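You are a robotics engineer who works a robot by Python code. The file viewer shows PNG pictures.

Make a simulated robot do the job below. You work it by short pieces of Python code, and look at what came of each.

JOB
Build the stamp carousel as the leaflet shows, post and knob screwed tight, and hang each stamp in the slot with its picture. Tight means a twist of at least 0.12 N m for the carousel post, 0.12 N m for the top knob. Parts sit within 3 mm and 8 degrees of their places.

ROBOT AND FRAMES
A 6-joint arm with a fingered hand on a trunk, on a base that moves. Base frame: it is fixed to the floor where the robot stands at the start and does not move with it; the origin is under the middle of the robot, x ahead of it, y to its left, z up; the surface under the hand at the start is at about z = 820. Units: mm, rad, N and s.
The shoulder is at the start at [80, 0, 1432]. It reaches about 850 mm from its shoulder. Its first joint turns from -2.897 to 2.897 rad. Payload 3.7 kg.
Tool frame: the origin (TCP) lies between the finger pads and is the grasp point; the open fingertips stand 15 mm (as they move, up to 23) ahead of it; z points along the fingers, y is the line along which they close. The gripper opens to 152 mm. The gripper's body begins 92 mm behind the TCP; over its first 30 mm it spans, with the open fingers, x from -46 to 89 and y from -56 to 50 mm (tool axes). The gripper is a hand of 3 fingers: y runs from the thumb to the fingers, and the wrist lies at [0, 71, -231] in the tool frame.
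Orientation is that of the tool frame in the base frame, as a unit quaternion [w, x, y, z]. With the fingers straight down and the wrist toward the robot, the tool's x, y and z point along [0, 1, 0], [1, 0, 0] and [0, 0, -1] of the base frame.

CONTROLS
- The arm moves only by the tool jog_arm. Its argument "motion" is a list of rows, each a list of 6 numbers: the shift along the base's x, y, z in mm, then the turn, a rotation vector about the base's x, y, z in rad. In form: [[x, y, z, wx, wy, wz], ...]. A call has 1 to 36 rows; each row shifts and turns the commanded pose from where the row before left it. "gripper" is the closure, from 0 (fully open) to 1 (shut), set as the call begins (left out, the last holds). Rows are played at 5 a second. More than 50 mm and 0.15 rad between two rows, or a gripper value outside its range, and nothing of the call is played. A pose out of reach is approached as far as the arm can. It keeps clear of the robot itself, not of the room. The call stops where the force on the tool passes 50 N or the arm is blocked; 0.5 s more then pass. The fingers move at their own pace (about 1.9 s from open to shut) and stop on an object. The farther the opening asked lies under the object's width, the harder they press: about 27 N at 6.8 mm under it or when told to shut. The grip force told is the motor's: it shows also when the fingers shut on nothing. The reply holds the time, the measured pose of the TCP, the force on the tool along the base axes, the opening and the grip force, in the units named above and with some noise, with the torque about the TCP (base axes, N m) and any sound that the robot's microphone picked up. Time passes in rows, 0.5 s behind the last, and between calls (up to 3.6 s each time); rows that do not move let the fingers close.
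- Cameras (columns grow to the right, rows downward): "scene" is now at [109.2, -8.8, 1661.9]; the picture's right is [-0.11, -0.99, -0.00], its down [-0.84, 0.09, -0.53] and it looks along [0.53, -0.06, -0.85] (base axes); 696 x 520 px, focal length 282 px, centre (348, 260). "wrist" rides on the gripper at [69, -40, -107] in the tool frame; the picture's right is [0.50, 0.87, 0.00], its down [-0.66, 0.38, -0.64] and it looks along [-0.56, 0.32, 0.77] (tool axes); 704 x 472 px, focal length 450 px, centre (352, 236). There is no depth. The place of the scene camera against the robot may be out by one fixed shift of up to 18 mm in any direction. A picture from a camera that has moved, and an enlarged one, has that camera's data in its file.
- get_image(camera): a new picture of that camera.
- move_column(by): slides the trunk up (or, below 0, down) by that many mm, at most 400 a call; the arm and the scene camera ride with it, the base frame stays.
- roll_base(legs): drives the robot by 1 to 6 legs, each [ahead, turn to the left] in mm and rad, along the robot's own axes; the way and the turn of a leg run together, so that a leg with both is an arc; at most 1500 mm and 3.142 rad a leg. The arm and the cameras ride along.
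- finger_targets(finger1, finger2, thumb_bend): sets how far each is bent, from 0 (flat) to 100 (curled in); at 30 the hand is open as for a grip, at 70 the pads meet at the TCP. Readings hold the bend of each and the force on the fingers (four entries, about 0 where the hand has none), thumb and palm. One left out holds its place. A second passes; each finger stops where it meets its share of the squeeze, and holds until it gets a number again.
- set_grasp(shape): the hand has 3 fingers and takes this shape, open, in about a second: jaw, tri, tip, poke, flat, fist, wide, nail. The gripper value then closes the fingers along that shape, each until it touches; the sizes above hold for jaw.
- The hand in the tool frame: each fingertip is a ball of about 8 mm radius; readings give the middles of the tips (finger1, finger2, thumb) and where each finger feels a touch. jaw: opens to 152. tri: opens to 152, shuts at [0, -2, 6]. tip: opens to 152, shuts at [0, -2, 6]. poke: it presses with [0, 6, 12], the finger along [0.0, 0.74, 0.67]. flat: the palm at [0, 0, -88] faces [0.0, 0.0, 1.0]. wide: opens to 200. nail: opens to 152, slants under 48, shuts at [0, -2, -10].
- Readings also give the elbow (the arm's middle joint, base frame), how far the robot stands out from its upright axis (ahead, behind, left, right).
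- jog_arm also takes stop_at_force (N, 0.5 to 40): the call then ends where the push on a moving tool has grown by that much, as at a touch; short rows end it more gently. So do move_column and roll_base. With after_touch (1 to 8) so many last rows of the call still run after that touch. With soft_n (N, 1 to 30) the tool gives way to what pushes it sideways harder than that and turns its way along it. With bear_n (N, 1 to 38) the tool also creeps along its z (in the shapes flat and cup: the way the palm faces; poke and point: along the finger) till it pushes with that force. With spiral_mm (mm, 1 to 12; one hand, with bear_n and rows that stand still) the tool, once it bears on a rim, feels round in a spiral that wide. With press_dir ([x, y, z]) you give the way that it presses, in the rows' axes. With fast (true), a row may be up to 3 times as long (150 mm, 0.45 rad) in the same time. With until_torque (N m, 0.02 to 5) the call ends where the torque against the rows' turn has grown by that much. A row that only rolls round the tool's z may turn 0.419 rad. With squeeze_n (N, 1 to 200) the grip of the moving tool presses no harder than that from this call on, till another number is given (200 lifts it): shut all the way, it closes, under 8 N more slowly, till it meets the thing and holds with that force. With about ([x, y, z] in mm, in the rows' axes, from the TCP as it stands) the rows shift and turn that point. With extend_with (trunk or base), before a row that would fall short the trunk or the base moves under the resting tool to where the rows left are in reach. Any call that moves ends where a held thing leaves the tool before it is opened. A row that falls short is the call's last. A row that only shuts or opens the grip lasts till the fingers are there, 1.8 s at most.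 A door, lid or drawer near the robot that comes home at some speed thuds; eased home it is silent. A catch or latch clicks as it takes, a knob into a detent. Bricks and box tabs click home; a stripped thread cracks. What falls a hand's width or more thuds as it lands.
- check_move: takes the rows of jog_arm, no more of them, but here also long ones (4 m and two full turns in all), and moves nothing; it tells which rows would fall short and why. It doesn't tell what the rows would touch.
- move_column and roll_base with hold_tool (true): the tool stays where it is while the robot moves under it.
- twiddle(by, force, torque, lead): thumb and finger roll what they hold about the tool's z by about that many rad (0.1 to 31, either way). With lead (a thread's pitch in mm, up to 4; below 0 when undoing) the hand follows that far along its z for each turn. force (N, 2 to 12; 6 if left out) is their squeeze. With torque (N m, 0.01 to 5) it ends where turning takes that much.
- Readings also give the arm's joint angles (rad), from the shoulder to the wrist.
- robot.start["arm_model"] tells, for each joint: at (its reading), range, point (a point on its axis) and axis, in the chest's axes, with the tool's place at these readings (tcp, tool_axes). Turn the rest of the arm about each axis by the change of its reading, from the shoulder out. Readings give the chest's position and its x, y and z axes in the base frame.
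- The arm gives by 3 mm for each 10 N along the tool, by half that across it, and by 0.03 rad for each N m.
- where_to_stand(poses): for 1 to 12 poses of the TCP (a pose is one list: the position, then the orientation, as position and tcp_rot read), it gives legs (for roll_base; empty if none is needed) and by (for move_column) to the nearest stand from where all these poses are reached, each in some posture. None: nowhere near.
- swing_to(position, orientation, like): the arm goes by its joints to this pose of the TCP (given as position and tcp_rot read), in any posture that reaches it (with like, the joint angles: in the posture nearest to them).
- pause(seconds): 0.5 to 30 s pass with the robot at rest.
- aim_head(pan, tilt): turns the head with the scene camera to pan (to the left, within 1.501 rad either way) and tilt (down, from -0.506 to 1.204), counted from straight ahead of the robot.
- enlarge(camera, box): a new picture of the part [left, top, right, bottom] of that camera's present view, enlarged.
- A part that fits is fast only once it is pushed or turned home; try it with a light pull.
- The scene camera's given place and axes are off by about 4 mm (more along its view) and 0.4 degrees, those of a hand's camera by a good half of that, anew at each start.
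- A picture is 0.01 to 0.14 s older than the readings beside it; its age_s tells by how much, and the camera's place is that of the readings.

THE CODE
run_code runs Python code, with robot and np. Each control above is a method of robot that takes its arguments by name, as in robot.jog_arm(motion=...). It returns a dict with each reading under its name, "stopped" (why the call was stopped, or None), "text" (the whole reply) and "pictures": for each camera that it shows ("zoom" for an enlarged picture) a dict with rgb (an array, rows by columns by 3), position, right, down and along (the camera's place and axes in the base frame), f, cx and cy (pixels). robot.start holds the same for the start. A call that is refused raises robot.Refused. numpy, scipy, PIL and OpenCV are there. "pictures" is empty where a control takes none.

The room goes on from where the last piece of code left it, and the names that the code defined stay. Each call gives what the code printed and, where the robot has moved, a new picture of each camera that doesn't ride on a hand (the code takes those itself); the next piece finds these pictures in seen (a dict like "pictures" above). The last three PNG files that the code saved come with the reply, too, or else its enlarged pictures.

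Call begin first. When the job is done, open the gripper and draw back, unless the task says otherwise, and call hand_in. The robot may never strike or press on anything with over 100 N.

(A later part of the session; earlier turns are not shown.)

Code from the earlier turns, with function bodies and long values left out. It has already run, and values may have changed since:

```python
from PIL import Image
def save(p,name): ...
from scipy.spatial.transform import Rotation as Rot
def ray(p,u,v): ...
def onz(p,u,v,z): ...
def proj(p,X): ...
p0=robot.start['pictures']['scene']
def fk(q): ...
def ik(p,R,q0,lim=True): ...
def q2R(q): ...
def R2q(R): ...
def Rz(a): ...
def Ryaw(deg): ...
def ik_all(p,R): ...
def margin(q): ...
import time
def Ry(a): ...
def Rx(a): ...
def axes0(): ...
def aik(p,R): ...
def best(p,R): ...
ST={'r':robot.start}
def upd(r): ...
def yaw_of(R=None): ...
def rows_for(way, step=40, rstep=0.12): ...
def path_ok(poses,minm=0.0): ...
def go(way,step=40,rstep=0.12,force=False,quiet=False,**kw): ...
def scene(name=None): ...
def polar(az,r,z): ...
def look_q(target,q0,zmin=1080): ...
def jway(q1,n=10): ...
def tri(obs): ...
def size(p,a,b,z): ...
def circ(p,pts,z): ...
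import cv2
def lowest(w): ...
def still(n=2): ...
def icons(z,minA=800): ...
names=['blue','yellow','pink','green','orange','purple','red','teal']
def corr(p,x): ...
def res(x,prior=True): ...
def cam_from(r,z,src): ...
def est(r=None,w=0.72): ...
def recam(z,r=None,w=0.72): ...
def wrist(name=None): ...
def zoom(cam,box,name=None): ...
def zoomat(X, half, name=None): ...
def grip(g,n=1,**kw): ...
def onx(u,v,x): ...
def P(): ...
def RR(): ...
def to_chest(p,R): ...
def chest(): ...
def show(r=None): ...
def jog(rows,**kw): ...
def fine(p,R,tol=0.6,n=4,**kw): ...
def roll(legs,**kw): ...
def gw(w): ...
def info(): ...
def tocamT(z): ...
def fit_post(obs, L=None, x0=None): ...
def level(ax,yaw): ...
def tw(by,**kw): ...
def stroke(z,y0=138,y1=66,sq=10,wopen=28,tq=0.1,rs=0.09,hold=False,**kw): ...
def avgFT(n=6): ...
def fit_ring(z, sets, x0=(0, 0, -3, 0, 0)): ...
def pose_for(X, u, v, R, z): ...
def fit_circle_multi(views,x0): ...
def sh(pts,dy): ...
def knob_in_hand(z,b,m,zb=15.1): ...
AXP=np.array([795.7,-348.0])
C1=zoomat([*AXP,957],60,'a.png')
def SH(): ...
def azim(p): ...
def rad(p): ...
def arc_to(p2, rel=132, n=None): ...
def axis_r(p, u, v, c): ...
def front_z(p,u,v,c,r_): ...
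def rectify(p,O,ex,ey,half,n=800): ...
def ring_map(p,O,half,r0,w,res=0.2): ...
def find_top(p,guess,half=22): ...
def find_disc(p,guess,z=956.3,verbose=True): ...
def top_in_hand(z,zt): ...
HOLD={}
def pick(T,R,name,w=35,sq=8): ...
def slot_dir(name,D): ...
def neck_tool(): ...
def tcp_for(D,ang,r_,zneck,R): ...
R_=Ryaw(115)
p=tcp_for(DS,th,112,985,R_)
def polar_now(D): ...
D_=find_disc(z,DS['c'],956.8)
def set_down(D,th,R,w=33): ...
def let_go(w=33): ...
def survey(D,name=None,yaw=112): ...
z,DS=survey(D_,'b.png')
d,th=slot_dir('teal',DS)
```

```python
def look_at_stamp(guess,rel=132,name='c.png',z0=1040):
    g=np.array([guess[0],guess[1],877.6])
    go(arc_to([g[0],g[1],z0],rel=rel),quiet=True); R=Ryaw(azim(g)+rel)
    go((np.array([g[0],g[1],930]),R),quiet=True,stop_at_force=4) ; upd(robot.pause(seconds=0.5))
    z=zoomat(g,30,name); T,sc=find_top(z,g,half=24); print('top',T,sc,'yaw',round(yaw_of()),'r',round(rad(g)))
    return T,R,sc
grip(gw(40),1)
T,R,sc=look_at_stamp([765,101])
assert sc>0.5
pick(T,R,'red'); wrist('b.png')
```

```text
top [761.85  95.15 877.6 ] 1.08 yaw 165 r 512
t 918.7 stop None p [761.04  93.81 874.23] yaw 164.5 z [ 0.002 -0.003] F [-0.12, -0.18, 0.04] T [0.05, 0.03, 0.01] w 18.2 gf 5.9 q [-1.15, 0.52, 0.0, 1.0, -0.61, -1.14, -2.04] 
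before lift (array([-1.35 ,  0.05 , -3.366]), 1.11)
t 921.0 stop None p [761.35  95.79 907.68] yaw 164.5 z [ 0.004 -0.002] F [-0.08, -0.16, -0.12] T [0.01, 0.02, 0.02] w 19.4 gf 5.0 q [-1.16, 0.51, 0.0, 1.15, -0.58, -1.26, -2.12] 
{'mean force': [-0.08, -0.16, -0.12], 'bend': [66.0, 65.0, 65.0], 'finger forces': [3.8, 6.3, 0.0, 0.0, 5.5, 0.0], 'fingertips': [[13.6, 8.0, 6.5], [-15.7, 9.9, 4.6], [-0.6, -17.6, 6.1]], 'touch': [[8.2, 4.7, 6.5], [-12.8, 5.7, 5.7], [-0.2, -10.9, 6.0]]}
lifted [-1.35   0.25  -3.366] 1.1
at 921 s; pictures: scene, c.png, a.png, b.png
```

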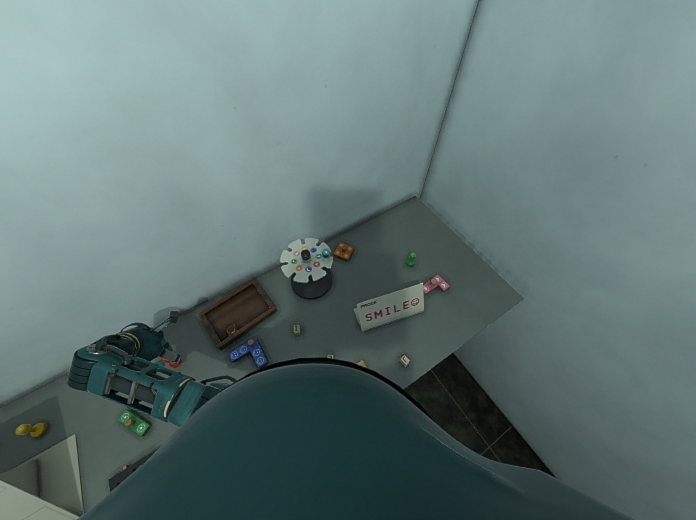

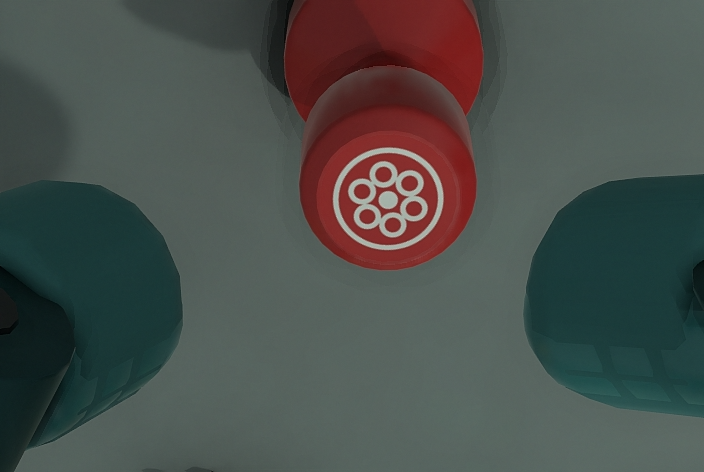

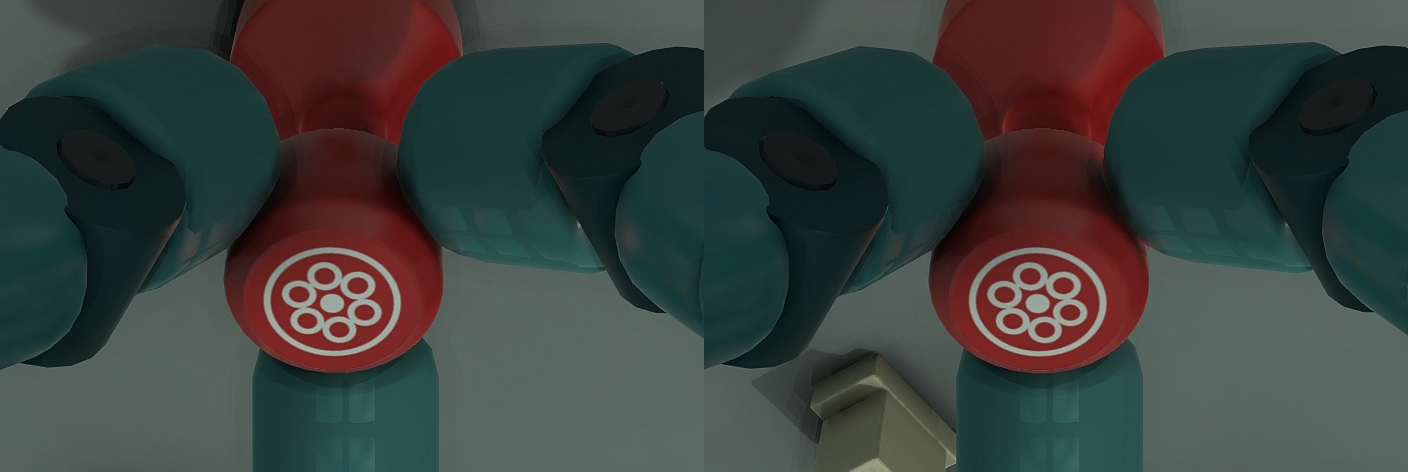

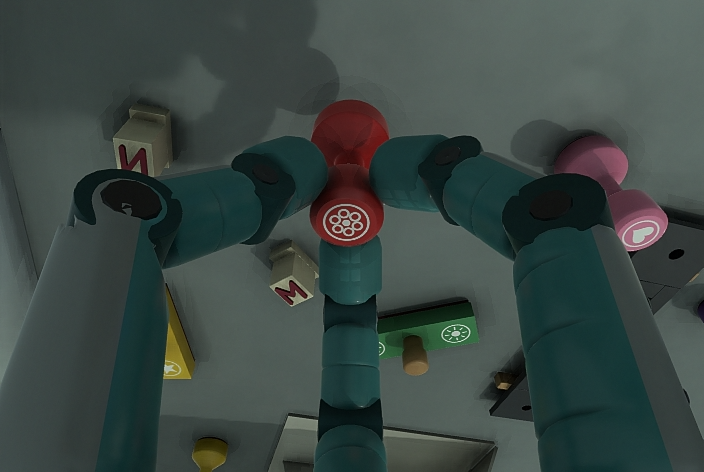

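```python
def approach(name,yaw=100):
    global D_,R_,th
    d,th=slot_dir(name,DS); R_=Ryaw(yaw)
    go((P()*[1,1,0]+[0,0,1050],RR()),step=25,quiet=True); p=tcp_for(DS,th,112,1026,R_)
    go(arc_to(p,rel=yaw-azim(p)),step=30,quiet=True)
    go((tcp_for(DS,th,106,953.5,R_),R_),step=10,stop_at_force=3,quiet=True)
    if ST['r']['stopped']: return False
    upd(robot.pause(seconds=0.5))
    z=zoomat([*DS['c'],956],55); D_=find_disc(z,DS['c'],956.8); wrist('a.png')
    b=zoom('wrist',[250,120,455,280]); t,sc=top_in_hand(b,HOLD['zt']); print('in hand',t,sc,'was',HOLD['top']); HOLD['top']=t
    if D_ is None or D_['rms']>0.5: return False
    d,th=slot_dir(name,D_); print('slot at',round(th,1)); return True
def slide_in():
    go((tcp_for(D_,th,88,953.5,R_),R_),step=6,stop_at_force=2,quiet=True); fine(tcp_for(D_,th,87,953.5,R_),R_,tol=0.8,n=2); print(polar_now(D_))
    go((tcp_for(D_,th,60,953.5,R_),R_),step=2,stop_at_force=2,quiet=True); pn=polar_now(D_); print('in',pn)
    return pn[0]<62
def index_to(a2,yaw=None):
    global th,R_
    n=int(np.ceil(abs(a2-th)/3)); y1=yaw_of(R_)%360; y2=y1 if yaw is None else yaw
    w=[]
    for k in range(1,n+1):
        R=Ryaw(y1+(y2-y1)*k/n); w.append((tcp_for(D_,th+(a2-th)*k/n,60.5,952.5,R),R))
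    r=go(w,step=5,stop_at_force=2.5,quiet=True); th=polar_now(D_)[1]; R_=w[-1][1]; print('indexed',polar_now(D_)); return not r['stopped']
def set_down(zn=947.3):
    r=go((tcp_for(D_,th,60.0,zn,R_),R_),step=1.0,stop_at_force=1.5,quiet=True); print('down',polar_now(D_))
    upd(robot.pause(seconds=0.5)); show()
def check(z,D,which,zt=974.7):
    for nm in which:
        d,t=slot_dir(nm,D); T,sc=find_top(z,np.r_[D['c'],zt]+d*60.5,half=15); v=T[:2]-D['c']
        print(nm,'score',sc,'radial %.1f'%(v@d[:2]),'side %.1f'%(d[0]*v[1]-d[1]*v[0]),'slot dir %.0f'%t)
assert approach('red')
assert slide_in()
assert index_to(251)
set_down(); zoom('wrist',[230,80,480,330],'b.png')
```

```text
disc [ 795.21 -346.78] blue at 295.5 rms 0.07 [('yellow', 1.09), ('teal', 0.98), ('red', 0.85)]
in hand [-1.15   0.25  -3.366] 1.08 was [-1.35   0.25  -3.366]
slot at 205.5
(87.31, 205.33, 953.78)
in (59.52, 205.68, 954.51)
indexed (61.08, 250.56, 951.52)
down (60.08, 252.32, 947.77)
t 942.5 stop None p [ 776.4  -404.31  972.22] yaw 99.8 z [ 0.001 -0.001] F [-0.01, -0.72, 0.39] T [0.0, 0.01, 0.02] w 19.7 gf 5.9 q [-0.12, 0.52, 0.0, 1.38, -0.59, -1.51, -2.18]
at 942 s; pictures: scene, a.png, b.png
```

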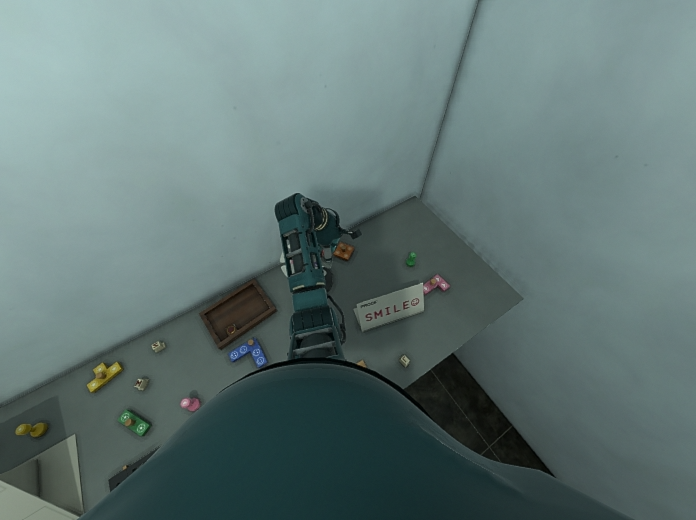

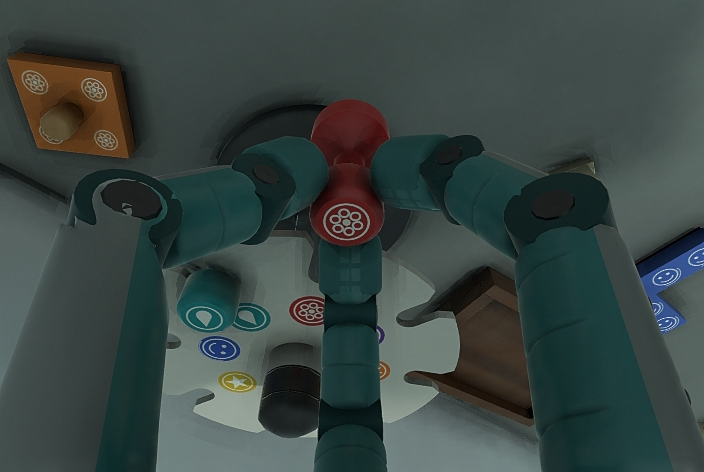

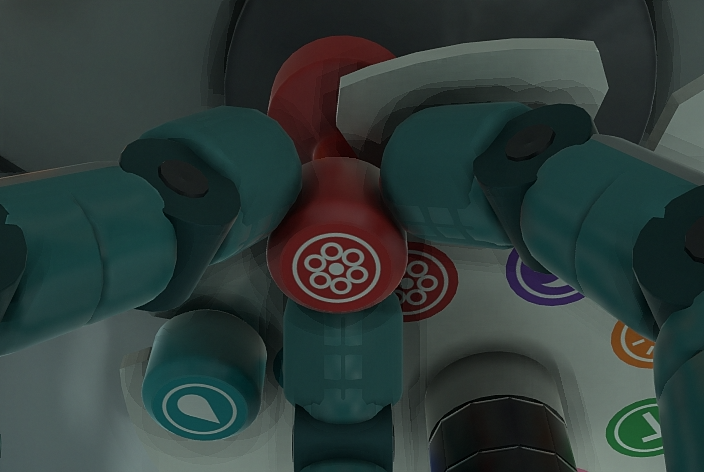

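```python
let_go(31)
z,DS=survey(D_,'b.png'); check(z,DS,['teal','red'])
grip(gw(40),1)
T,R,sc=look_at_stamp([491,170],rel=125)
assert sc>0.5
pick(T,R,'purple')
```

```text
{'mean force': [0.15, 0.1, 0.06], 'bend': [62.0, 62.0, 62.0], 'finger forces': [0.0, 0.0, 0.0, 0.1, 0.1, 0.0], 'fingertips': [[20.7, 13.1, 5.7], [-21.3, 12.8, 6.0], [0.3, -24.2, 5.5]]}
disc [ 795.17 -347.73] blue at 340.9 rms 0.39 [('teal', 1.28), ('orange', 1.12), ('green', 1.12), ('red', 1.08), ('purple', 1.04), ('yellow', 0.81), ('pink', 0.35)]
teal score 0.57 radial 60.5 side -2.6 slot dir 296
red score 1.21 radial 61.2 side 0.9 slot dir 251
top [493.95 170.35 877.6 ] 0.87 yaw -170 r 378
t 973.2 stop None p [494.37 171.47 875.08] yaw -170.0 z [ 0.    -0.004] F [0.1, -0.14, -0.09] T [-0.03, 0.02, -0.03] w 18.9 gf 5.9 q [-1.78, 0.14, 0.0, 1.59, -0.63, -1.42, -2.01] 
before lift (array([-0.45 ,  0.95 , -2.523]), 0.86)
t 975.1 stop None p [494.74 170.51 906.95] yaw -170.0 z [ 0.    -0.006] F [-0.24, -0.03, -0.01] T [0.0, -0.03, 0.0] w 18.9 gf 5.5 q [-1.78, 0.15, 0.0, 1.7, -0.62, -1.52, -2.09] 
{'mean force': [-0.24, -0.03, -0.01], 'bend': [65.0, 65.0, 65.0], 'finger forces': [5.3, 5.5, 0.0, 0.0, 5.1, 0.0], 'fingertips': [[14.7, 7.3, 6.7], [-14.3, 9.0, 6.1], [0.0, -17.8, 5.9]], 'touch': [[8.1, 6.4, 6.2], [-9.8, 5.9, 5.7], [-0.8, -10.9, 5.5]]}
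lifted [-0.45   0.95  -2.523] 0.85
at 975 s; pictures: scene, b.png, c.png, a.png
```

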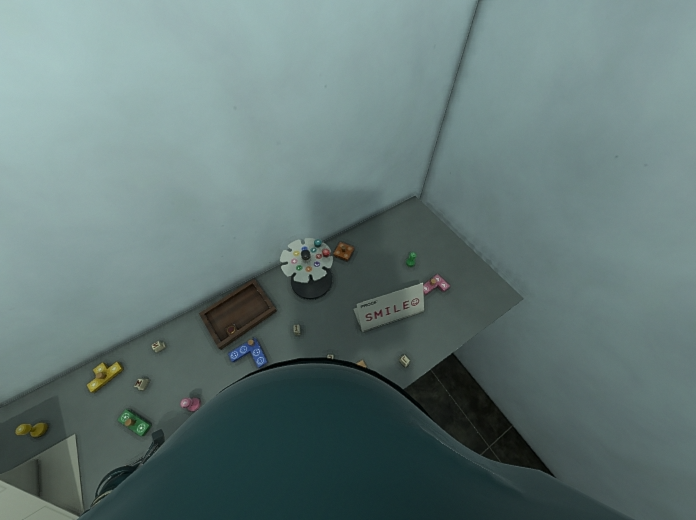

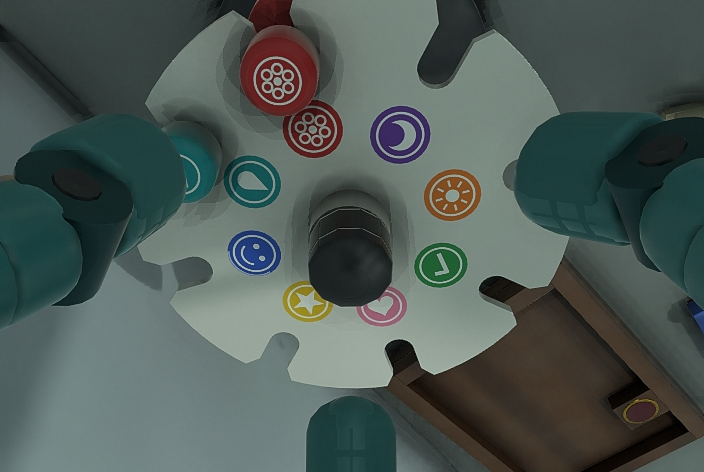

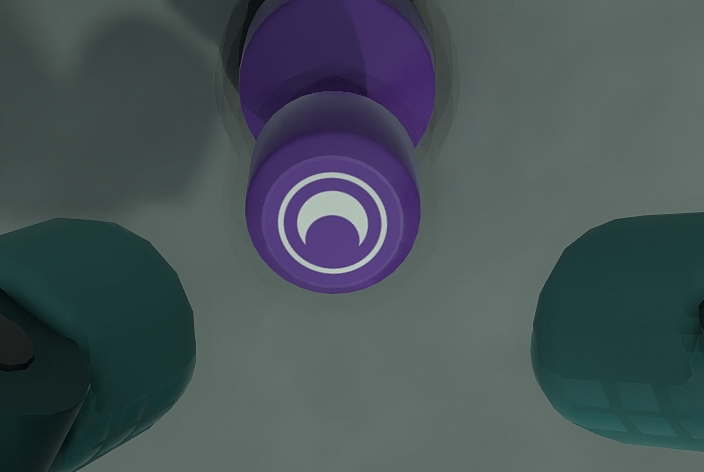

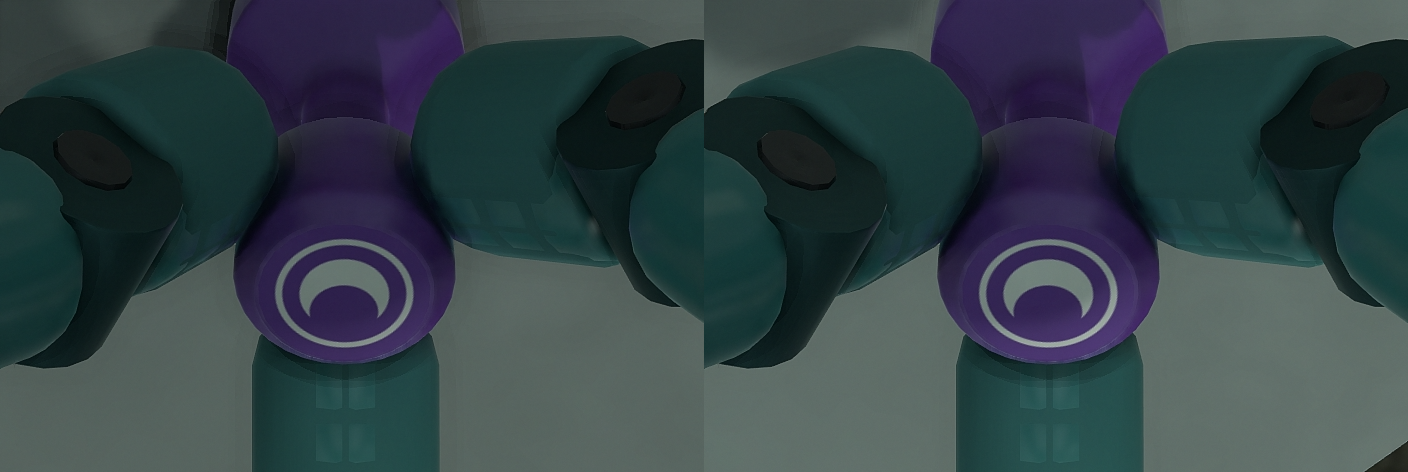

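```python
assert approach('purple')
assert slide_in()
assert index_to(251)
set_down(); zoom('wrist',[230,80,480,330],'b.png')
let_go(31)
def survey(D,name=None,yaw=112,zz=1060):
    grip(gw(125),2)
    R=Ryaw(yaw); p=pose_for([D['c'][0],D['c'][1],957],352,160,R,zz); go((p,R),quiet=True); upd(robot.pause(seconds=0.5))
    z=zoomat([D['c'][0],D['c'][1],962],80,name); return z,find_disc(z,D['c'],956.8)
z,DS=survey(D_,'c.png'); check(z,DS,['teal','red','purple'])
```

```text
disc [ 795.37 -347.56] blue at 340.3 rms 0.24 [('teal', 1.18), ('red', 0.98), ('purple', 0.67)]
in hand [-0.25   0.65  -2.523] 0.92 was [-0.45   0.95  -2.523]
slot at 205.3
(87.16, 205.13, 953.92)
in (59.79, 206.69, 954.38)
indexed (60.99, 251.49, 951.54)
down (60.21, 250.91, 948.79)
t 998.9 stop None p [ 775.1  -404.89  972.44] yaw 100.1 z [-0.006  0.007] F [-0.1, 0.01, 0.03] T [0.03, -0.02, -0.02] w 17.3 gf 6.0 q [-0.12, 0.52, 0.0, 1.37, -0.58, -1.51, -2.19] 
{'mean force': [-0.25, 0.19, -0.15], 'bend': [62.0, 62.0, 62.0], 'finger forces': [0.0, 0.0, 0.0, 0.1, 0.1, 0.0], 'fingertips': [[20.6, 11.4, 5.8], [-19.9, 12.2, 5.5], [0.2, -22.6, 6.7]]}
disc [ 794.57 -347.86] blue at 24.1 rms 0.38 [('teal', 1.27), ('red', 1.15), ('orange', 1.14), ('green', 1.11), ('blue', 1.01), ('purple', 0.89), ('yellow', 0.75), ('pink', 0.5)]
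teal score 1.22 radial 58.9 side -2.5 slot dir 339
red score 1.16 radial 60.3 side -0.4 slot dir 294
purple score 0.98 radial 61.0 side 1.3 slot dir 249
at 1009 s; pictures: scene, a.png, b.png, c.png
```

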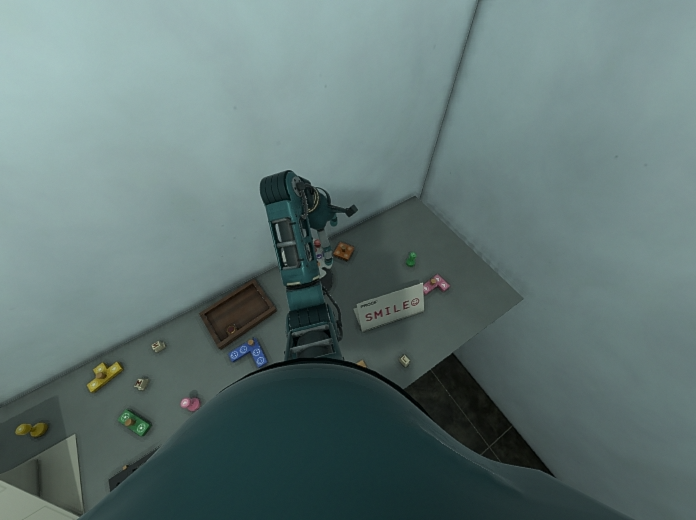

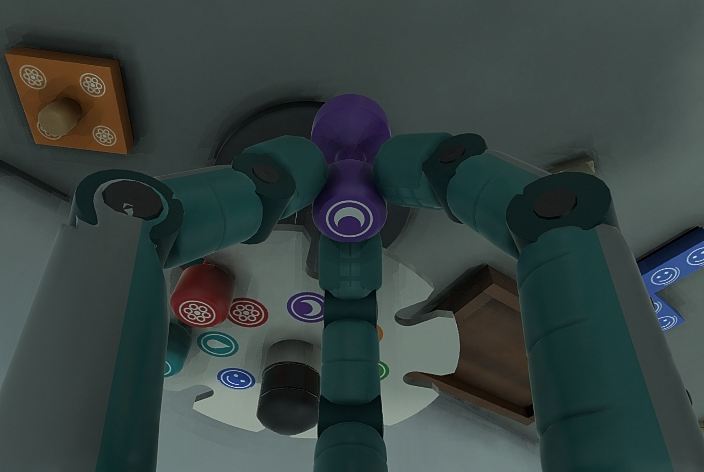

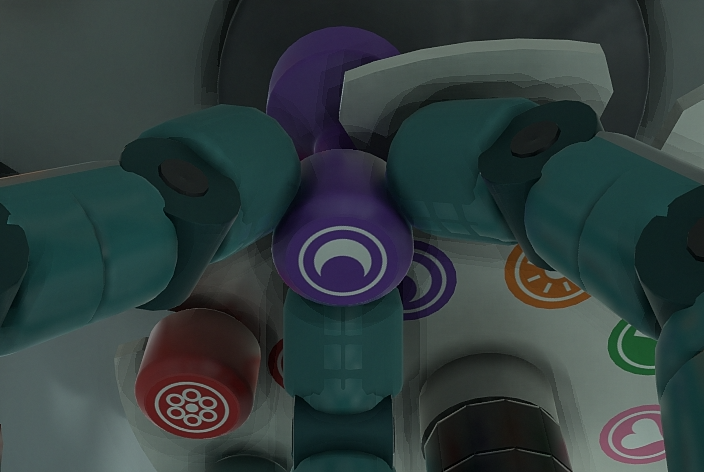

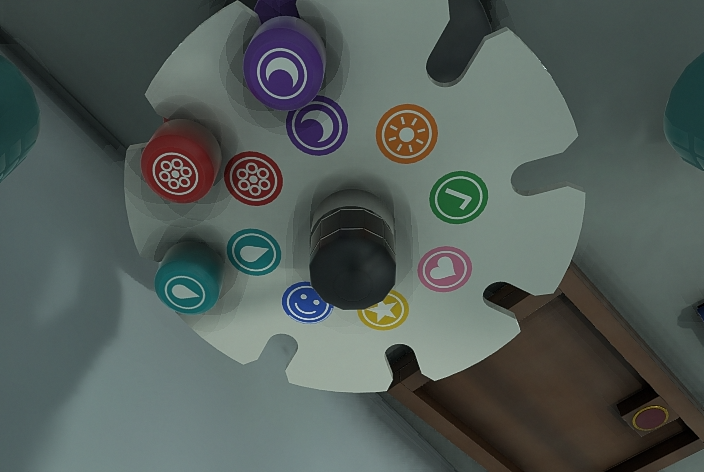

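```python
go(arc_to([700,170,1130],rel=125),quiet=True); show(); upd(robot.pause(seconds=0.5)); M1=wrist('a.png')
go((np.array([790,130,1100]),Ryaw(158))); upd(robot.pause(seconds=0.5)); M2=wrist('b.png')
go((np.array([620,210,1150]),Ryaw(165))); upd(robot.pause(seconds=0.5)); M3=wrist('c.png')
```

```text
t 1012.8 stop None p [ 700.87  172.05 1130.48] yaw 168.3 z [0.004 0.001] F [-0.8, 0.4, 0.6] T [0.01, 0.02, -0.03] w 124.8 gf 0.0 q [-1.36, 0.74, 0.0, 1.61, -0.65, -1.89, -2.41] 
t 1014.3 stop None p [ 791.01  129.88 1099.72] yaw 158.1 z [-0.005 -0.001] F [0.0, -1.0, -0.5] T [0.03, -0.02, -0.02] w 124.8 gf 0.1 q [-1.18, 0.81, 0.0, 1.31, -0.61, -1.72, -2.28] 
Traceback (most recent call last):
  File "code96", line 4, in <module>
    go((np.array([620,210,1150]),Ryaw(165))); upd(robot.pause(seconds=0.5)); M3=wrist('c.png')
    ~~^^^^^^^^^^^^^^^^^^^^^^^^^^^^^^^^^^^^^^
  File "code7", line 45, in go
    if not ok and not force: raise Exception('path '+str(info))
                             ^^^^^^^^^^^^^^^^^^^^^^^^^^^^^^^^^^
Exception: path ('limit', 4, array([ 620.,  210., 1150.]), array([-1.551,  0.751,  0.   ,  1.67 , -0.792, -2.068, -2.323]))
at 1015 s; pictures: scene, a.png, b.png
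```

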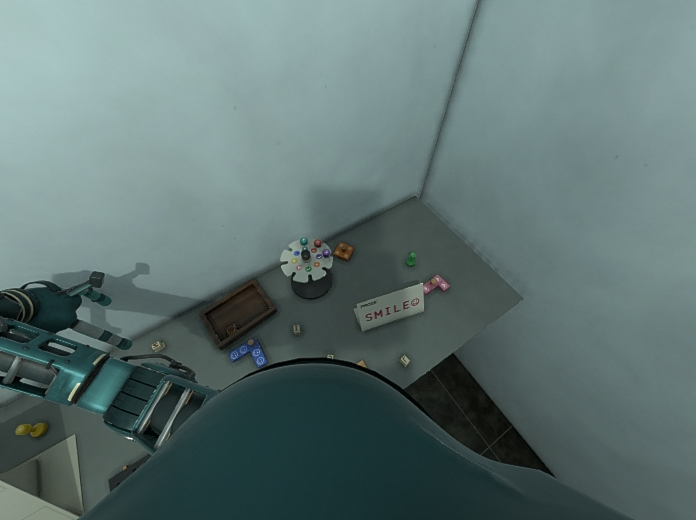

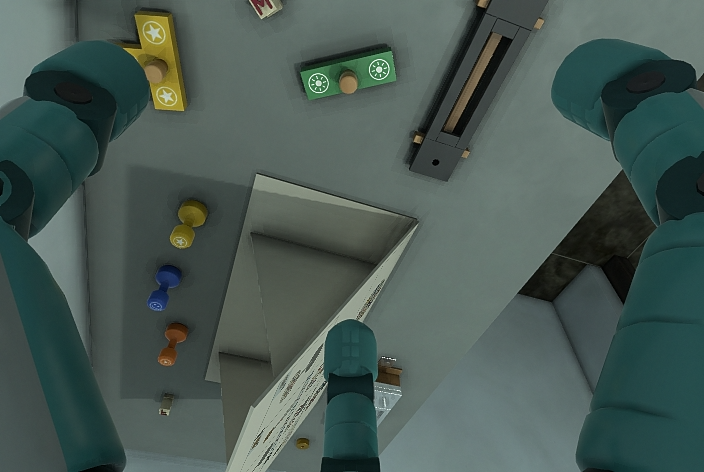

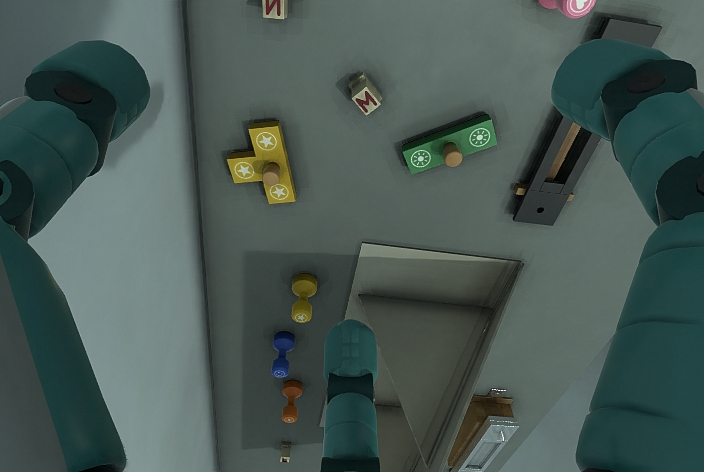

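```python
print('top corner',tri([(M1,251,407),(p0,185,204)]))
print('plate',tri([(M1,256,174),(M2,361,242)]),tri([(M1,418,221),(M2,523,262)]),onz(M1,205,381,822))
print('gusset',tri([(M1,251,233),(M2,358,294)]),onz(M1,219,352,822))
print('wall',[onz(M2,u,v,820).round() for u,v in ((186,30),(199,200),(209,330),(217,460))],[onz(M1,u,v,820).round() for u,v in ((85,230),(90,380))])
SB={}
for n,o in dict(yellow=[(M1,180,242),(M2,301,318)],blue=[(M1,156,306),(M2,280,373)],orange=[(M1,166,362),(M2,290,419)]).items():
    X,e=tri(o); SB[n]=np.mean([onz(*a,877.6) for a in o],0); print(n,X,e,SB[n])
print('block',tri([(M1,166,412),(M2,285,459)]))
for z in (1060,1080,1100): print(onz(M1,251,407,z),onz(p0,185,204,z),onz(p0,26,214,z))
```

```text
top corner (array([ 701.565,  379.273, 1085.206]), [0.98, 0.98])
plate (array([741.866, 382.169, 814.159]), [0.66, 0.66]) (array([547.373, 382.959, 818.607]), [0.63, 0.63]) [747.622 804.911 822.   ]
gusset (array([732.148, 467.759, 815.131]), [0.31, 0.31]) [736.418 716.089 822.   ]
wall [array([918., 172., 820.]), array([920., 342., 820.]), array([922., 560., 820.]), array([931., 958., 820.])] [array([923., 523., 820.]), array([930., 867., 820.])]
yellow [800.84  450.939 875.697] [0.23, 0.23] [800.66  448.832 877.6  ]
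blue [820.482 569.123 872.582] [0.8, 0.8] [819.748 561.893 877.6  ]
orange [801.309 685.949 872.704] [1.0, 1.0] [800.883 677.222 877.6  ]
block (array([801.808, 917.452, 828.325]), [0.18, 0.18])
[ 697.31  423.95 1060.  ] [ 728.725  397.231 1060.   ] [ 737.966  834.505 1060.   ]
[ 700.43   387.044 1080.   ] [ 708.139  383.74  1080.   ] [ 717.073  806.484 1080.   ]
[ 703.55   350.138 1100.   ] [ 687.553  370.248 1100.   ] [ 696.18   778.463 1100.   ]
at 1015 s; pictures: none, as the robot has not moved
```

```python
from scipy.spatial import cKDTree
ys=np.linspace(378,808,44); ts=np.linspace(0,1,32)
LP=np.array([[548+157*t,y,820+267*t] for y in ys for t in ts])
GP=np.array([[ (548+140*t)*(1-s)+(740-52*t)*s,y,820+238*t] for y in (465,716) for t in np.linspace(0,1,24) for s in np.linspace(0,1,12)])
TREE=cKDTree(np.vstack([LP,GP]))
def body(q,c,C,wopen=36):
    p,R,pts=fk(q); W=lambda x:c+C@x; out=[]
    def seg(a,b,r,tag,n=8):
        for t in np.linspace(0,1,n): out.append((W(a+(b-a)*t),r,tag))
    seg(pts[1],pts[3],65,'upper'); seg(pts[3],pts[4],58,'elbow',3); seg(pts[4],pts[5],50,'fore')
    T=lambda v:p+R@np.array(v,float)
    seg(pts[5],T([0,0,-140]),48,'wrist',5); seg(T([0,0,-140]),T([0,0,-100]),52,'palm',2); seg(T([71,-40,-112]),T([30,-10,-150]),26,'cam',3)
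    for a in (30,150,270):
        d=np.array([np.cos(np.radians(a)),np.sin(np.radians(a)),0]); r0=wopen/2+8
        seg(T(d*r0+[0,0,6]),T(d*(r0+30)+[0,0,-46]),12,'finger',3); seg(T(d*(r0+30)+[0,0,-46]),T(d*36+[0,0,-95]),13,'finger',3)
    return out
def clear(q,c,C,wopen=36):
    b=body(q,c,C,wopen); X=np.array([x[0] for x in b]); r=np.array([x[1] for x in b])
    d1=TREE.query(X)[0]-r; d2=918-X[:,0]-r
    i,j=np.argmin(d1),np.argmin(d2); return d1[i],b[i][2],d2[j],b[j][2]
SB=dict(yellow=np.array([801,451.]),blue=np.array([820,565.]),orange=np.array([801,681.]))
def best_for(Sxy,ch,T,zs=(874.5,930)):
    c=np.array([Sxy[0]-80,Sxy[1],ch]); C=np.eye(3); res=[]
    for yaw in range(-180,180,10):
        m=1e9; ok=True
        for z in zs:
            q,mg=best(np.array([T[0],T[1],z])-c,Ryaw(yaw))
            if mg<0.1 or q[3]<0.35: ok=False;break
            a,ta,b_,tb=clear(q,c,C); 
            if min(a,b_)<m: m=min(a,b_); tag=ta if a<b_ else 'wall '+tb
        if ok: res.append((round(m),yaw,tag))
    return max(res) if res else None
for ch in (1432,1478):
    for Sx in (380,420):
        for Sy in (150,220,290,360,430,500):
            print(ch,Sx,Sy,[best_for((Sx,Sy),ch,SB[n]) for n in ('yellow','blue','orange')])
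```

```text
1432 380 150 [(18, -70, 'fore'), None, None]
1432 380 220 [(13, -40, 'wall fore'), (-5, -100, 'wall cam'), None]
1432 380 290 [(-17, -60, 'fore'), (17, -70, 'fore'), (-9, -120, 'fore')]
1432 380 360 [(-29, 100, 'fore'), (6, 100, 'fore'), (-1, -80, 'fore')]
1432 380 430 [(-32, 150, 'fore'), (-12, -60, 'fore'), (13, -50, 'fore')]
1432 380 500 [(-31, -100, 'fore'), (-24, 90, 'fore'), (-19, 100, 'fore')]
1432 420 150 [(19, -50, 'fore'), (-9, -150, 'fore'), None]
1432 420 220 [(-4, -50, 'fore'), (14, -70, 'elbow'), None]
1432 420 290 [(-25, -70, 'fore'), (4, 110, 'fore'), (10, -80, 'fore')]
1432 420 360 [(-33, -150, 'fore'), (-24, 110, 'fore'), (7, -50, 'elbow')]
1432 420 430 [(-33, 150, 'fore'), (-32, -70, 'fore'), (-19, -50, 'elbow')]
1432 420 500 [(-33, 150, 'fore'), (-35, -140, 'fore'), (-32, -60, 'fore')]
1478 380 150 [(9, -100, 'fore'), None, None]
1478 380 220 [(22, -70, 'fore'), None, None]
1478 380 290 [(14, -60, 'fore'), (-5, -100, 'wall cam'), None]
1478 380 360 [(4, -60, 'fore'), (9, -80, 'wall cam'), (-2, -110, 'fore')]
1478 380 430 [(-3, -70, 'fore'), (16, -70, 'fore'), (8, -80, 'fore')]
1478 380 500 [(-4, 70, 'fore'), (17, 80, 'fore'), (17, -60, 'fore')]
1478 420 150 [(27, -70, 'fore'), None, None]
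1478 420 220 [(19, -50, 'fore'), (-5, -100, 'wall cam'), None]
1478 420 290 [(0, -50, 'fore'), (19, -70, 'wall cam'), (-1, -120, 'fore')]
1478 420 360 [(-17, -70, 'fore'), (15, 100, 'fore'), (9, -80, 'fore')]
1478 420 430 [(-21, -80, 'fore'), (3, -50, 'wall fore'), (21, -50, 'fore')]
1478 420 500 [(-22, 80, 'fore'), (-10, -70, 'fore'), (2, -50, 'fore')]
at 1015 s; pictures: none, as the robot has not moved
```

```python
sc_=scene(); c,C=chest(); p,R,pts=fk(np.array(ST['r']['joint angles']))
z=zoom('scene',[0,255,260,450]); im=z['rgb'].copy()
for X,r_,tag in body(np.array(ST['r']['joint angles']),c,C,125):
    u=proj(z,X+[8,6,0]); d=(X-z['position'])@z['along']
    if tag in('fore','elbow','wrist','cam'): cv2.circle(im,(int(u[0]),int(u[1])),int(z['f']*r_/d),(255,255,0),1)
Image.fromarray(im).resize((1044,780)).save('a.png')
def Rt_(yaw,tx,ty): return Rot.from_rotvec(np.radians([tx,ty,0])).as_matrix()@Ryaw(yaw)
def best_for2(Sxy,T,tilts,chs=(1432,1455,1478),zs=(874.5,940)):
    res=[]
    for ch in chs:
      c=np.array([Sxy[0]-80,Sxy[1],ch]); C=np.eye(3)
      for tx,ty in tilts:
        for yaw in range(-110,-10,10):
            m=1e9; ok=True
            for z in zs:
                q,mg=best(np.array([T[0],T[1],z])-c,Rt_(yaw,tx,ty))
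                if mg<0.1 or q[3]<0.3: ok=False;break
                a,ta,b_,tb=clear(q,c,C)
                if min(a,b_)<m: m=min(a,b_); tag=ta if a<b_ else 'wall '+tb
            if ok: res.append((round(m),ch,yaw,tx,ty,tag))
    return max(res) if res else None
t=time.time()
for Sy in (180,240,300,360,420):
    print(Sy,[best_for2((425,Sy),SB[n],[(0,0),(8,0),(8,4),(4,0),(-6,0)]) for n in ('yellow','blue','orange')])
print(time.time()-t)
```

```text
180 [(31, 1478, -60, 8, 0, 'fore'), (9, 1432, -80, 4, 0, 'wall cam'), None]
240 [(19, 1478, -70, 8, 4, 'fore'), (19, 1455, -70, 0, 0, 'wall cam'), (-2, 1432, -110, 8, 4, 'fore')]
300 [(7, 1478, -60, 8, 4, 'fore'), (19, 1478, -70, -6, 0, 'wall cam'), (18, 1432, -80, -6, 0, 'fore')]
360 [(-14, 1478, -80, 8, 4, 'fore'), (13, 1478, -60, -6, 0, 'wall fore'), (22, 1478, -70, 0, 0, 'fore')]
420 [(-20, 1478, -80, -6, 0, 'fore'), (2, 1478, -60, -6, 0, 'elbow'), (21, 1478, -50, 0, 0, 'wall fore')]
5.684554576873779
at 1015 s; pictures: a.png
```

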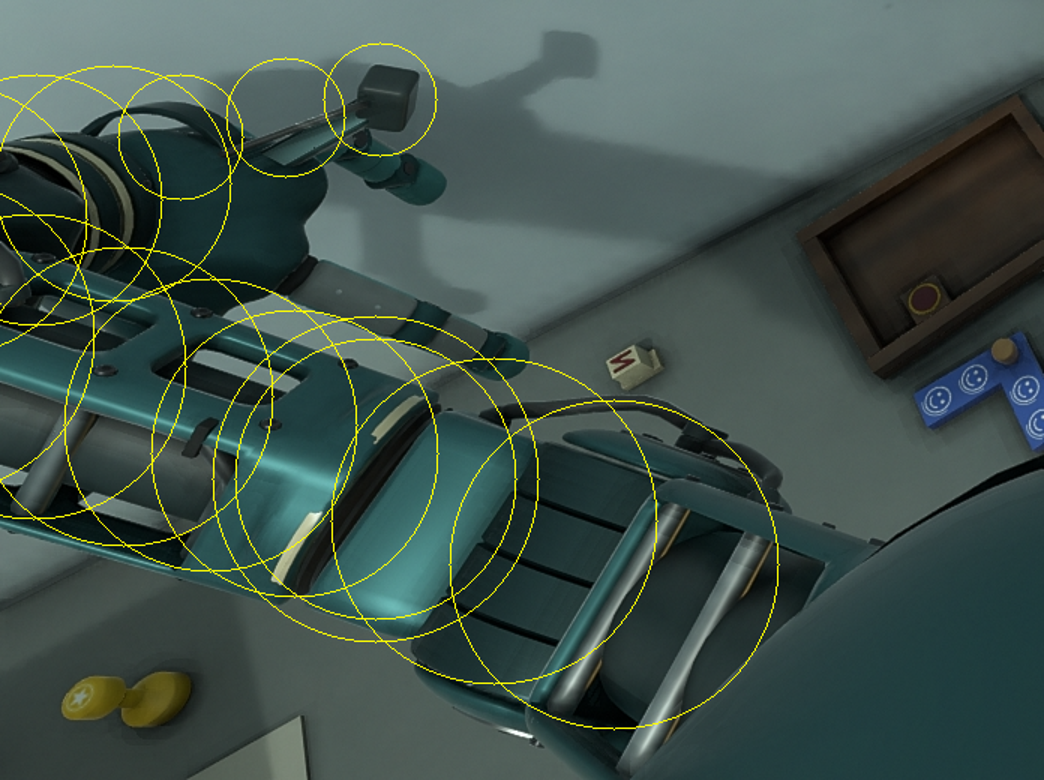

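```python
print('left foot',onz(p0,143,390,0),onz(p0,128,387,0),'right foot',onz(p0,487,353,0))
print([onz(p0,35,369,z).round() for z in (780,700)],[onz(p0,556,317,z).round() for z in (780,700)])
def body(q,c,C,wopen=36):
    p,R,pts=fk(q); W=lambda x:c+C@x; out=[]
    def seg(a,b,r,tag,n=8):
        for t in np.linspace(0,1,n): out.append((W(a+(b-a)*t),r,tag))
    seg(pts[1],pts[3],62,'upper'); seg(pts[3],pts[4],56,'elbow',4); seg(pts[4],pts[5],48,'fore',10)
    T=lambda v:p+R@np.array(v,float)
    seg(pts[5],T([0,0,-140]),48,'wrist',5); seg(T([0,0,-140]),T([0,0,-100]),52,'palm',2); seg(T([73,-42,-112]),T([30,-10,-150]),20,'cam',3)
    for a in (30,150,270):
        d=np.array([np.cos(np.radians(a)),np.sin(np.radians(a)),0]); r0=wopen/2+8
        seg(T(d*r0+[0,0,6]),T(d*(r0+30)+[0,0,-46]),12,'finger',3); seg(T(d*(r0+30)+[0,0,-46]),T(d*36+[0,0,-95]),13,'finger',3)
    return out
for Sy in (180,210,240,270,300,330,360,390):
    print(Sy,[best_for2((430,Sy),SB[n],[(0,0)],chs=(1420,1440,1460,1478)) for n in ('yellow','blue','orange')])
print(robot.where_to_stand(poses=[[801,681,875]+R2q(Ryaw(-65))])['text'])
upd(robot.aim_head(pan=1.45,tilt=0.95)); scene('a.png')
```

```text
left foot [ 448.965 1067.16    -0.   ] [ 473.193 1152.197    0.   ] right foot [ 437.418 -850.016   -0.   ]
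[array([383., 897., 780.]), array([408., 979., 700.])] [array([ 371., -723.,  780.]), array([ 394., -787.,  700.])]
180 [(24, 1478, -60, 0, 0, 'fore'), (6, 1420, -80, 0, 0, 'elbow'), None]
210 [(21, 1478, -50, 0, 0, 'fore'), (22, 1440, -70, 0, 0, 'elbow'), None]
240 [(11, 1478, -50, 0, 0, 'fore'), (24, 1460, -70, 0, 0, 'wall cam'), (4, 1420, -100, 0, 0, 'fore')]
270 [(2, 1478, -50, 0, 0, 'fore'), (24, 1478, -70, 0, 0, 'wall cam'), (11, 1440, -90, 0, 0, 'fore')]
300 [(-8, 1478, -60, 0, 0, 'fore'), (15, 1478, -60, 0, 0, 'wall fore'), (23, 1440, -70, 0, 0, 'fore')]
330 [(-17, 1478, -70, 0, 0, 'fore'), (14, 1478, -60, 0, 0, 'elbow'), (20, 1478, -80, 0, 0, 'fore')]
360 [(-19, 1478, -70, 0, 0, 'fore'), (6, 1478, -60, 0, 0, 'elbow'), (18, 1478, -70, 0, 0, 'fore')]
390 [(-21, 1478, -80, 0, 0, 'fore'), (4, 1478, -50, 0, 0, 'wall fore'), (18, 1478, -60, 0, 0, 'fore')]
legs: [[0.0, -1.293], [-546.0, 0.0], [0.0, 1.555]]
by: -200.0
at 1017 s; pictures: scene, a.png
```

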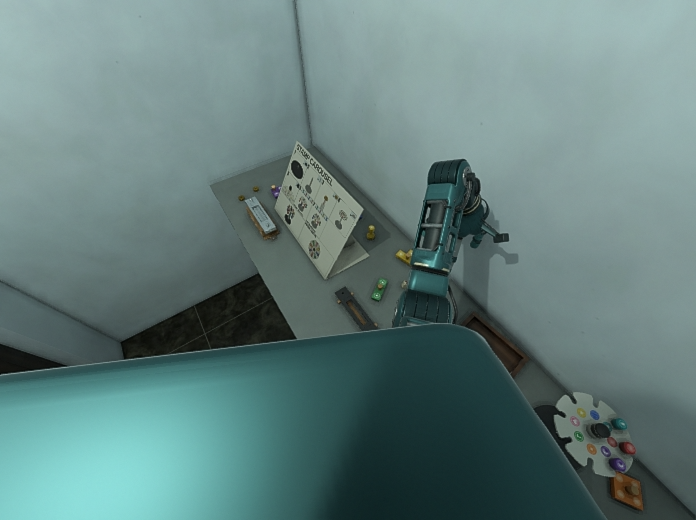

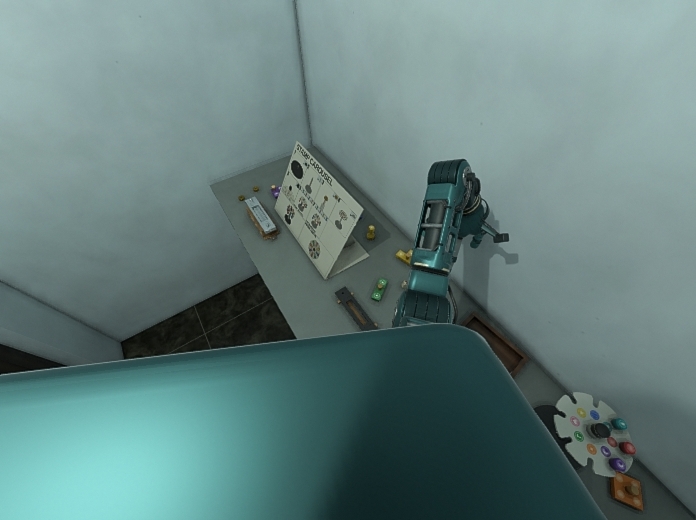

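```python
grip(gw(36),2)
go(arc_to([780,-300,1100]),quiet=True)
roll([[-200,0]])
r=upd(robot.move_column(by=45)); print(r['chest position'],r['trunk travel left (down, up)'],r['stopped']); show()
c,C=chest(); hd=np.degrees(ST['r']['robot x, y, heading'][2])
a=hd-45; pt=SH()*[1,1,0]+[480*np.cos(np.radians(a)),480*np.sin(np.radians(a)),1130]
qn,m=best(*to_chest(pt,Ryaw(a-130))); print(qn,m)
w=jway(qn,40); print(np.array([x[0] for x in w[::4]]).round()); rows,poses=rows_for(w); print(len(rows),path_ok(poses))
q0=np.array(ST['r']['joint angles']); B_=np.array([np.r_[x[0],x[1]] for k in range(41) for x in body(q0+(qn-q0)*k/40,c,C)]); print('min z',(B_[:,2]-B_[:,3]).min(),'max x',(B_[:,0]+B_[:,3]).max(),'min y',(B_[:,1]-B_[:,3]).min())
```

```text
base [84.0, -44.9, -0.471] None [597.0, 268.0, 304.0, 304.0]
[82.8, -45.5, 1474.7] [-837.0, 3.0] None
t 1026.5 stop None p [ 601.14 -207.2  1144.39] yaw 116.1 z [0.003 0.006] F [-0.4, -0.7, 0.4] T [-0.02, -0.03, 0.0] w 35.1 gf 0.1 q [-0.32, 0.58, 0.0, 1.82, -0.58, -1.89, -2.51] 
[ 0.908  0.594  0.     1.709  0.592 -1.826  2.44 ] 0.18112658549437177
[[ 610. -212. 1144.]
 [ 646. -242. 1152.]
 [ 670. -295. 1173.]
 [ 671. -368. 1196.]
 [ 642. -449. 1213.]
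 [ 586. -523. 1216.]
 [ 511. -575. 1203.]
 [ 433. -597. 1179.]
 [ 366. -590. 1152.]
 [ 322. -563. 1133.]]
80 (True, np.float64(0.12018406837092588))
min z 1109.7045643957945 max x 706.8774982554695 min y -641.3189513864266
at 1026 s; pictures: scene
```

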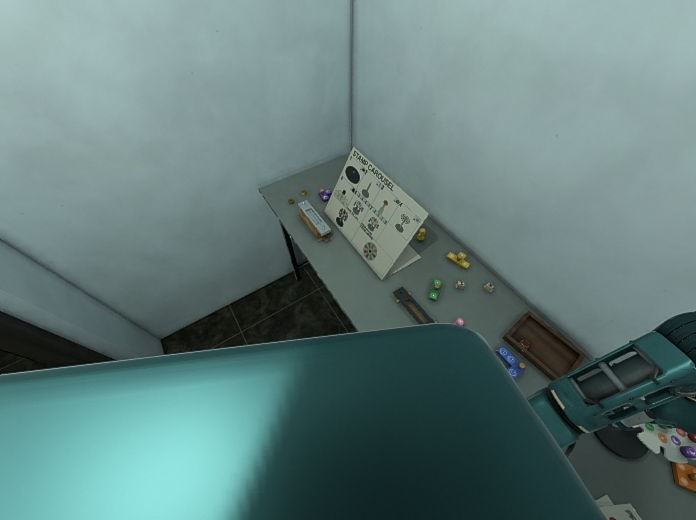

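```python
go(w,rstep=0.148)
a=hd-70; pt=SH()*[1,1,0]+[480*np.cos(np.radians(a)),480*np.sin(np.radians(a)),1130]
go(arc_to(pt,rel=-130))
def base(): return np.array(ST['r']['robot x, y, heading'])
def drive_via(xy,head):
    b=base(); d=np.array(xy)-b[:2]; h=np.arctan2(d[1],d[0]); roll([[0,h-b[2]]]); 
    b=base(); d=np.array(xy)-b[:2]; roll([[d@[np.cos(b[2]),np.sin(b[2])],0]]); roll([[0,head-base()[2]]])
drive_via([205,205],0.0)
b=base(); h=np.clip(np.arctan2(205-b[1],350-b[0]),-0.12,0.12)
if abs(h-b[2])>0.03: roll([[0,h-b[2]]])
roll([[350-base()[0],0]]); show(); print(SH())
upd(robot.aim_head(pan=0.6,tilt=0.9))
```

```text
t 1035.5 stop None p [ 302.74 -537.3  1130.69] yaw 158.0 z [ 0.001 -0.004] F [0.4, 0.1, 0.1] T [0.0, -0.01, 0.02] w 35.1 gf 0.1 q [0.91, 0.59, 0.0, 1.72, 0.59, -1.83, 2.44] 
t 1037.3 stop None p [  97.86 -556.9  1129.72] yaw 133.2 z [ 0. -0.] F [0.6, 0.5, 0.4] T [-0.03, 0.01, 0.01] w 35.1 gf 0.0 q [1.34, 0.59, 0.0, 1.71, 0.59, -1.83, 2.44] 
base [81.6, -47.7, 1.156] None [314.0, 268.0, 304.0, 558.0]
base [195.2, 212.2, 1.165] None [316.0, 268.0, 304.0, 558.0]
base [195.7, 214.1, -0.021] None [315.0, 268.0, 304.0, 558.0]
base [200.6, 215.6, -0.057] None [314.0, 268.0, 304.0, 559.0]
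base [348.7, 205.4, -0.058] None [316.0, 268.0, 304.0, 558.0]
t 1050.2 stop None p [ 566.11 -258.51 1129.62] yaw 156.8 z [-0.  0.] F [0.2, 0.8, 0.5] T [-0.02, 0.0, 0.04] w 35.1 gf 0.1 q [1.34, 0.59, 0.0, 1.71, 0.59, -1.83, 2.44] 
[ 428.556  200.603 1475.4  ]
at 1052 s; pictures: scene
```

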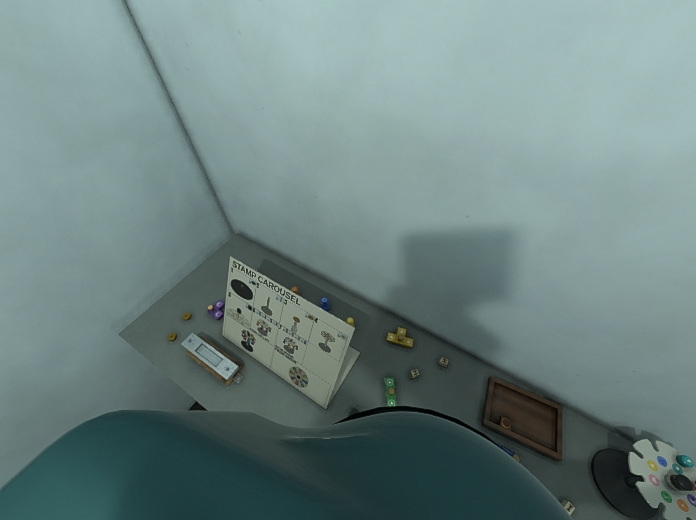

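```python
def score(p,yaw,wopen=36):
    c,C=chest(); q,mg=best(*to_chest(p,Ryaw(yaw)))
    if mg<0.05 or q[3]<0.28 or q[6]<0: return -100,''
    a,ta,b_,tb=clear(q,c,C,wopen); return (a,ta) if a<b_ else (b_,'wall '+tb)
def plan(pts,y0,y1=None,ds=20,dy=5,maxstep=2,cap=35):
    pts=[np.array(p,float) for p in pts]; Ps=[pts[0]]
    for a,b in zip(pts,pts[1:]):
        n=max(1,int(np.ceil(np.linalg.norm(b-a)/ds))); Ps+=[a+(b-a)*k/n for k in range(1,n+1)]
    Y=np.arange(-230,1,dy); Sc=np.array([[score(p,y)[0] for y in Y] for p in Ps])
    cost=np.where(Sc<=-100,1e6,np.maximum(0,cap-Sc)**2)
    y0=(y0+270)%360-270; D=np.full(len(Y),1e9); D[np.argmin(np.abs(Y-y0))]=0; back=[]
    for k in range(1,len(Ps)):
        M=D[None,:]+np.where(np.abs(Y[:,None]-Y[None,:])<=dy*maxstep,0.05*(Y[:,None]-Y[None,:])**2,1e9); back.append(M.argmin(1)); D=M.min(1)+cost[k]
    j=int(np.argmin(D)) if y1 is None else int(np.argmin(np.abs(Y-((y1+270)%360-270)))); J=[j]
    for b in back[::-1]: J.append(b[J[-1]])
    J=J[::-1]; sc=[Sc[k,j] for k,j in enumerate(J)]; k=int(np.argmin(sc[1:]))+1
    print('min clearance %.0f'%sc[k],score(Ps[k],Y[J[k]])[1],'at',Ps[k].round(),'yaws',[int(Y[j]) for j in J[::3]],int(Y[J[-1]]))
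    return [(Ps[k],Ryaw(Y[j])) for k,j in enumerate(J)][1:],sc[k]
w1,m=plan([P(),[700,-100,1030],[770,100,960],[790,250,945]],yaw_of())
for z in (874.5,900,930,950):
    print(z,[(y,round(score([801,451,z],y)[0])) for y in range(-100,-25,10)])
```

```text
min clearance 44 wall cam at [790. 250. 945.] yaws [-205, -205, -205, -205, -205, -205, -200, -195, -185, -175, -165] -160
874.5 [(-100, -5), (-90, 1), (-80, 6), (-70, 11), (-60, 16), (-50, 23), (-40, 15), (-30, -100)]
900 [(-100, 7), (-90, 12), (-80, 16), (-70, 20), (-60, 23), (-50, 23), (-40, 15), (-30, 8)]
930 [(-100, 18), (-90, 24), (-80, 30), (-70, 32), (-60, 34), (-50, 23), (-40, 15), (-30, 8)]
950 [(-100, 18), (-90, 24), (-80, 32), (-70, 41), (-60, 34), (-50, 23), (-40, 15), (-30, 8)]
at 1052 s; pictures: none, as the robot has not moved
```

```python
w1,m=plan([P(),[700,-100,1030],[770,100,960],[790,250,945]],yaw_of(),-125)
assert m>20
go(w1,stop_at_force=None) if False else go(w1)
w2,m=plan([P(),[797,440,940]],yaw_of(),-65,ds=12)
assert m>20
go(w2,stop_at_force=4); upd(robot.pause(seconds=0.5))
g=np.array([801,451,877.6]); z=zoomat(g,30,'a.png'); T,sc=find_top(z,g,half=24); print(T,sc); wrist('b.png')
c_=proj(seen['scene'],[760,400,1080]); zoom('scene',[c_[0]-110,c_[1]-82,c_[0]+110,c_[1]+82],'c.png')
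```

```text
min clearance 24 wall cam at [790. 250. 945.] yaws [-205, -205, -205, -205, -205, -205, -200, -185, -170, -155, -140] -125
t 1058.8 stop None p [789.33 249.71 945.23] yaw -125.1 z [0. 0.] F [1.0, -0.2, -0.2] T [0.01, -0.03, -0.01] w 35.1 gf 0.1 q [-0.03, 0.07, 0.0, 1.78, 0.57, -1.44, 2.2] 
min clearance 24 wall cam at [790. 262. 945.] yaws [-125, -95, -85, -85, -80, -70] -65
t 1066.9 stop None p [798.45 441.49 940.41] yaw -65.1 z [ 0.003 -0.002] F [-0.9, 0.2, 0.6] T [-0.05, -0.04, -0.01] w 35.1 gf 0.1 q [-0.48, 0.43, 0.0, 1.25, 0.7, -1.66, 1.62] 
[803.05 448.75 877.6 ] 1.24
at 1067 s; pictures: scene, a.png, b.png, c.png
```

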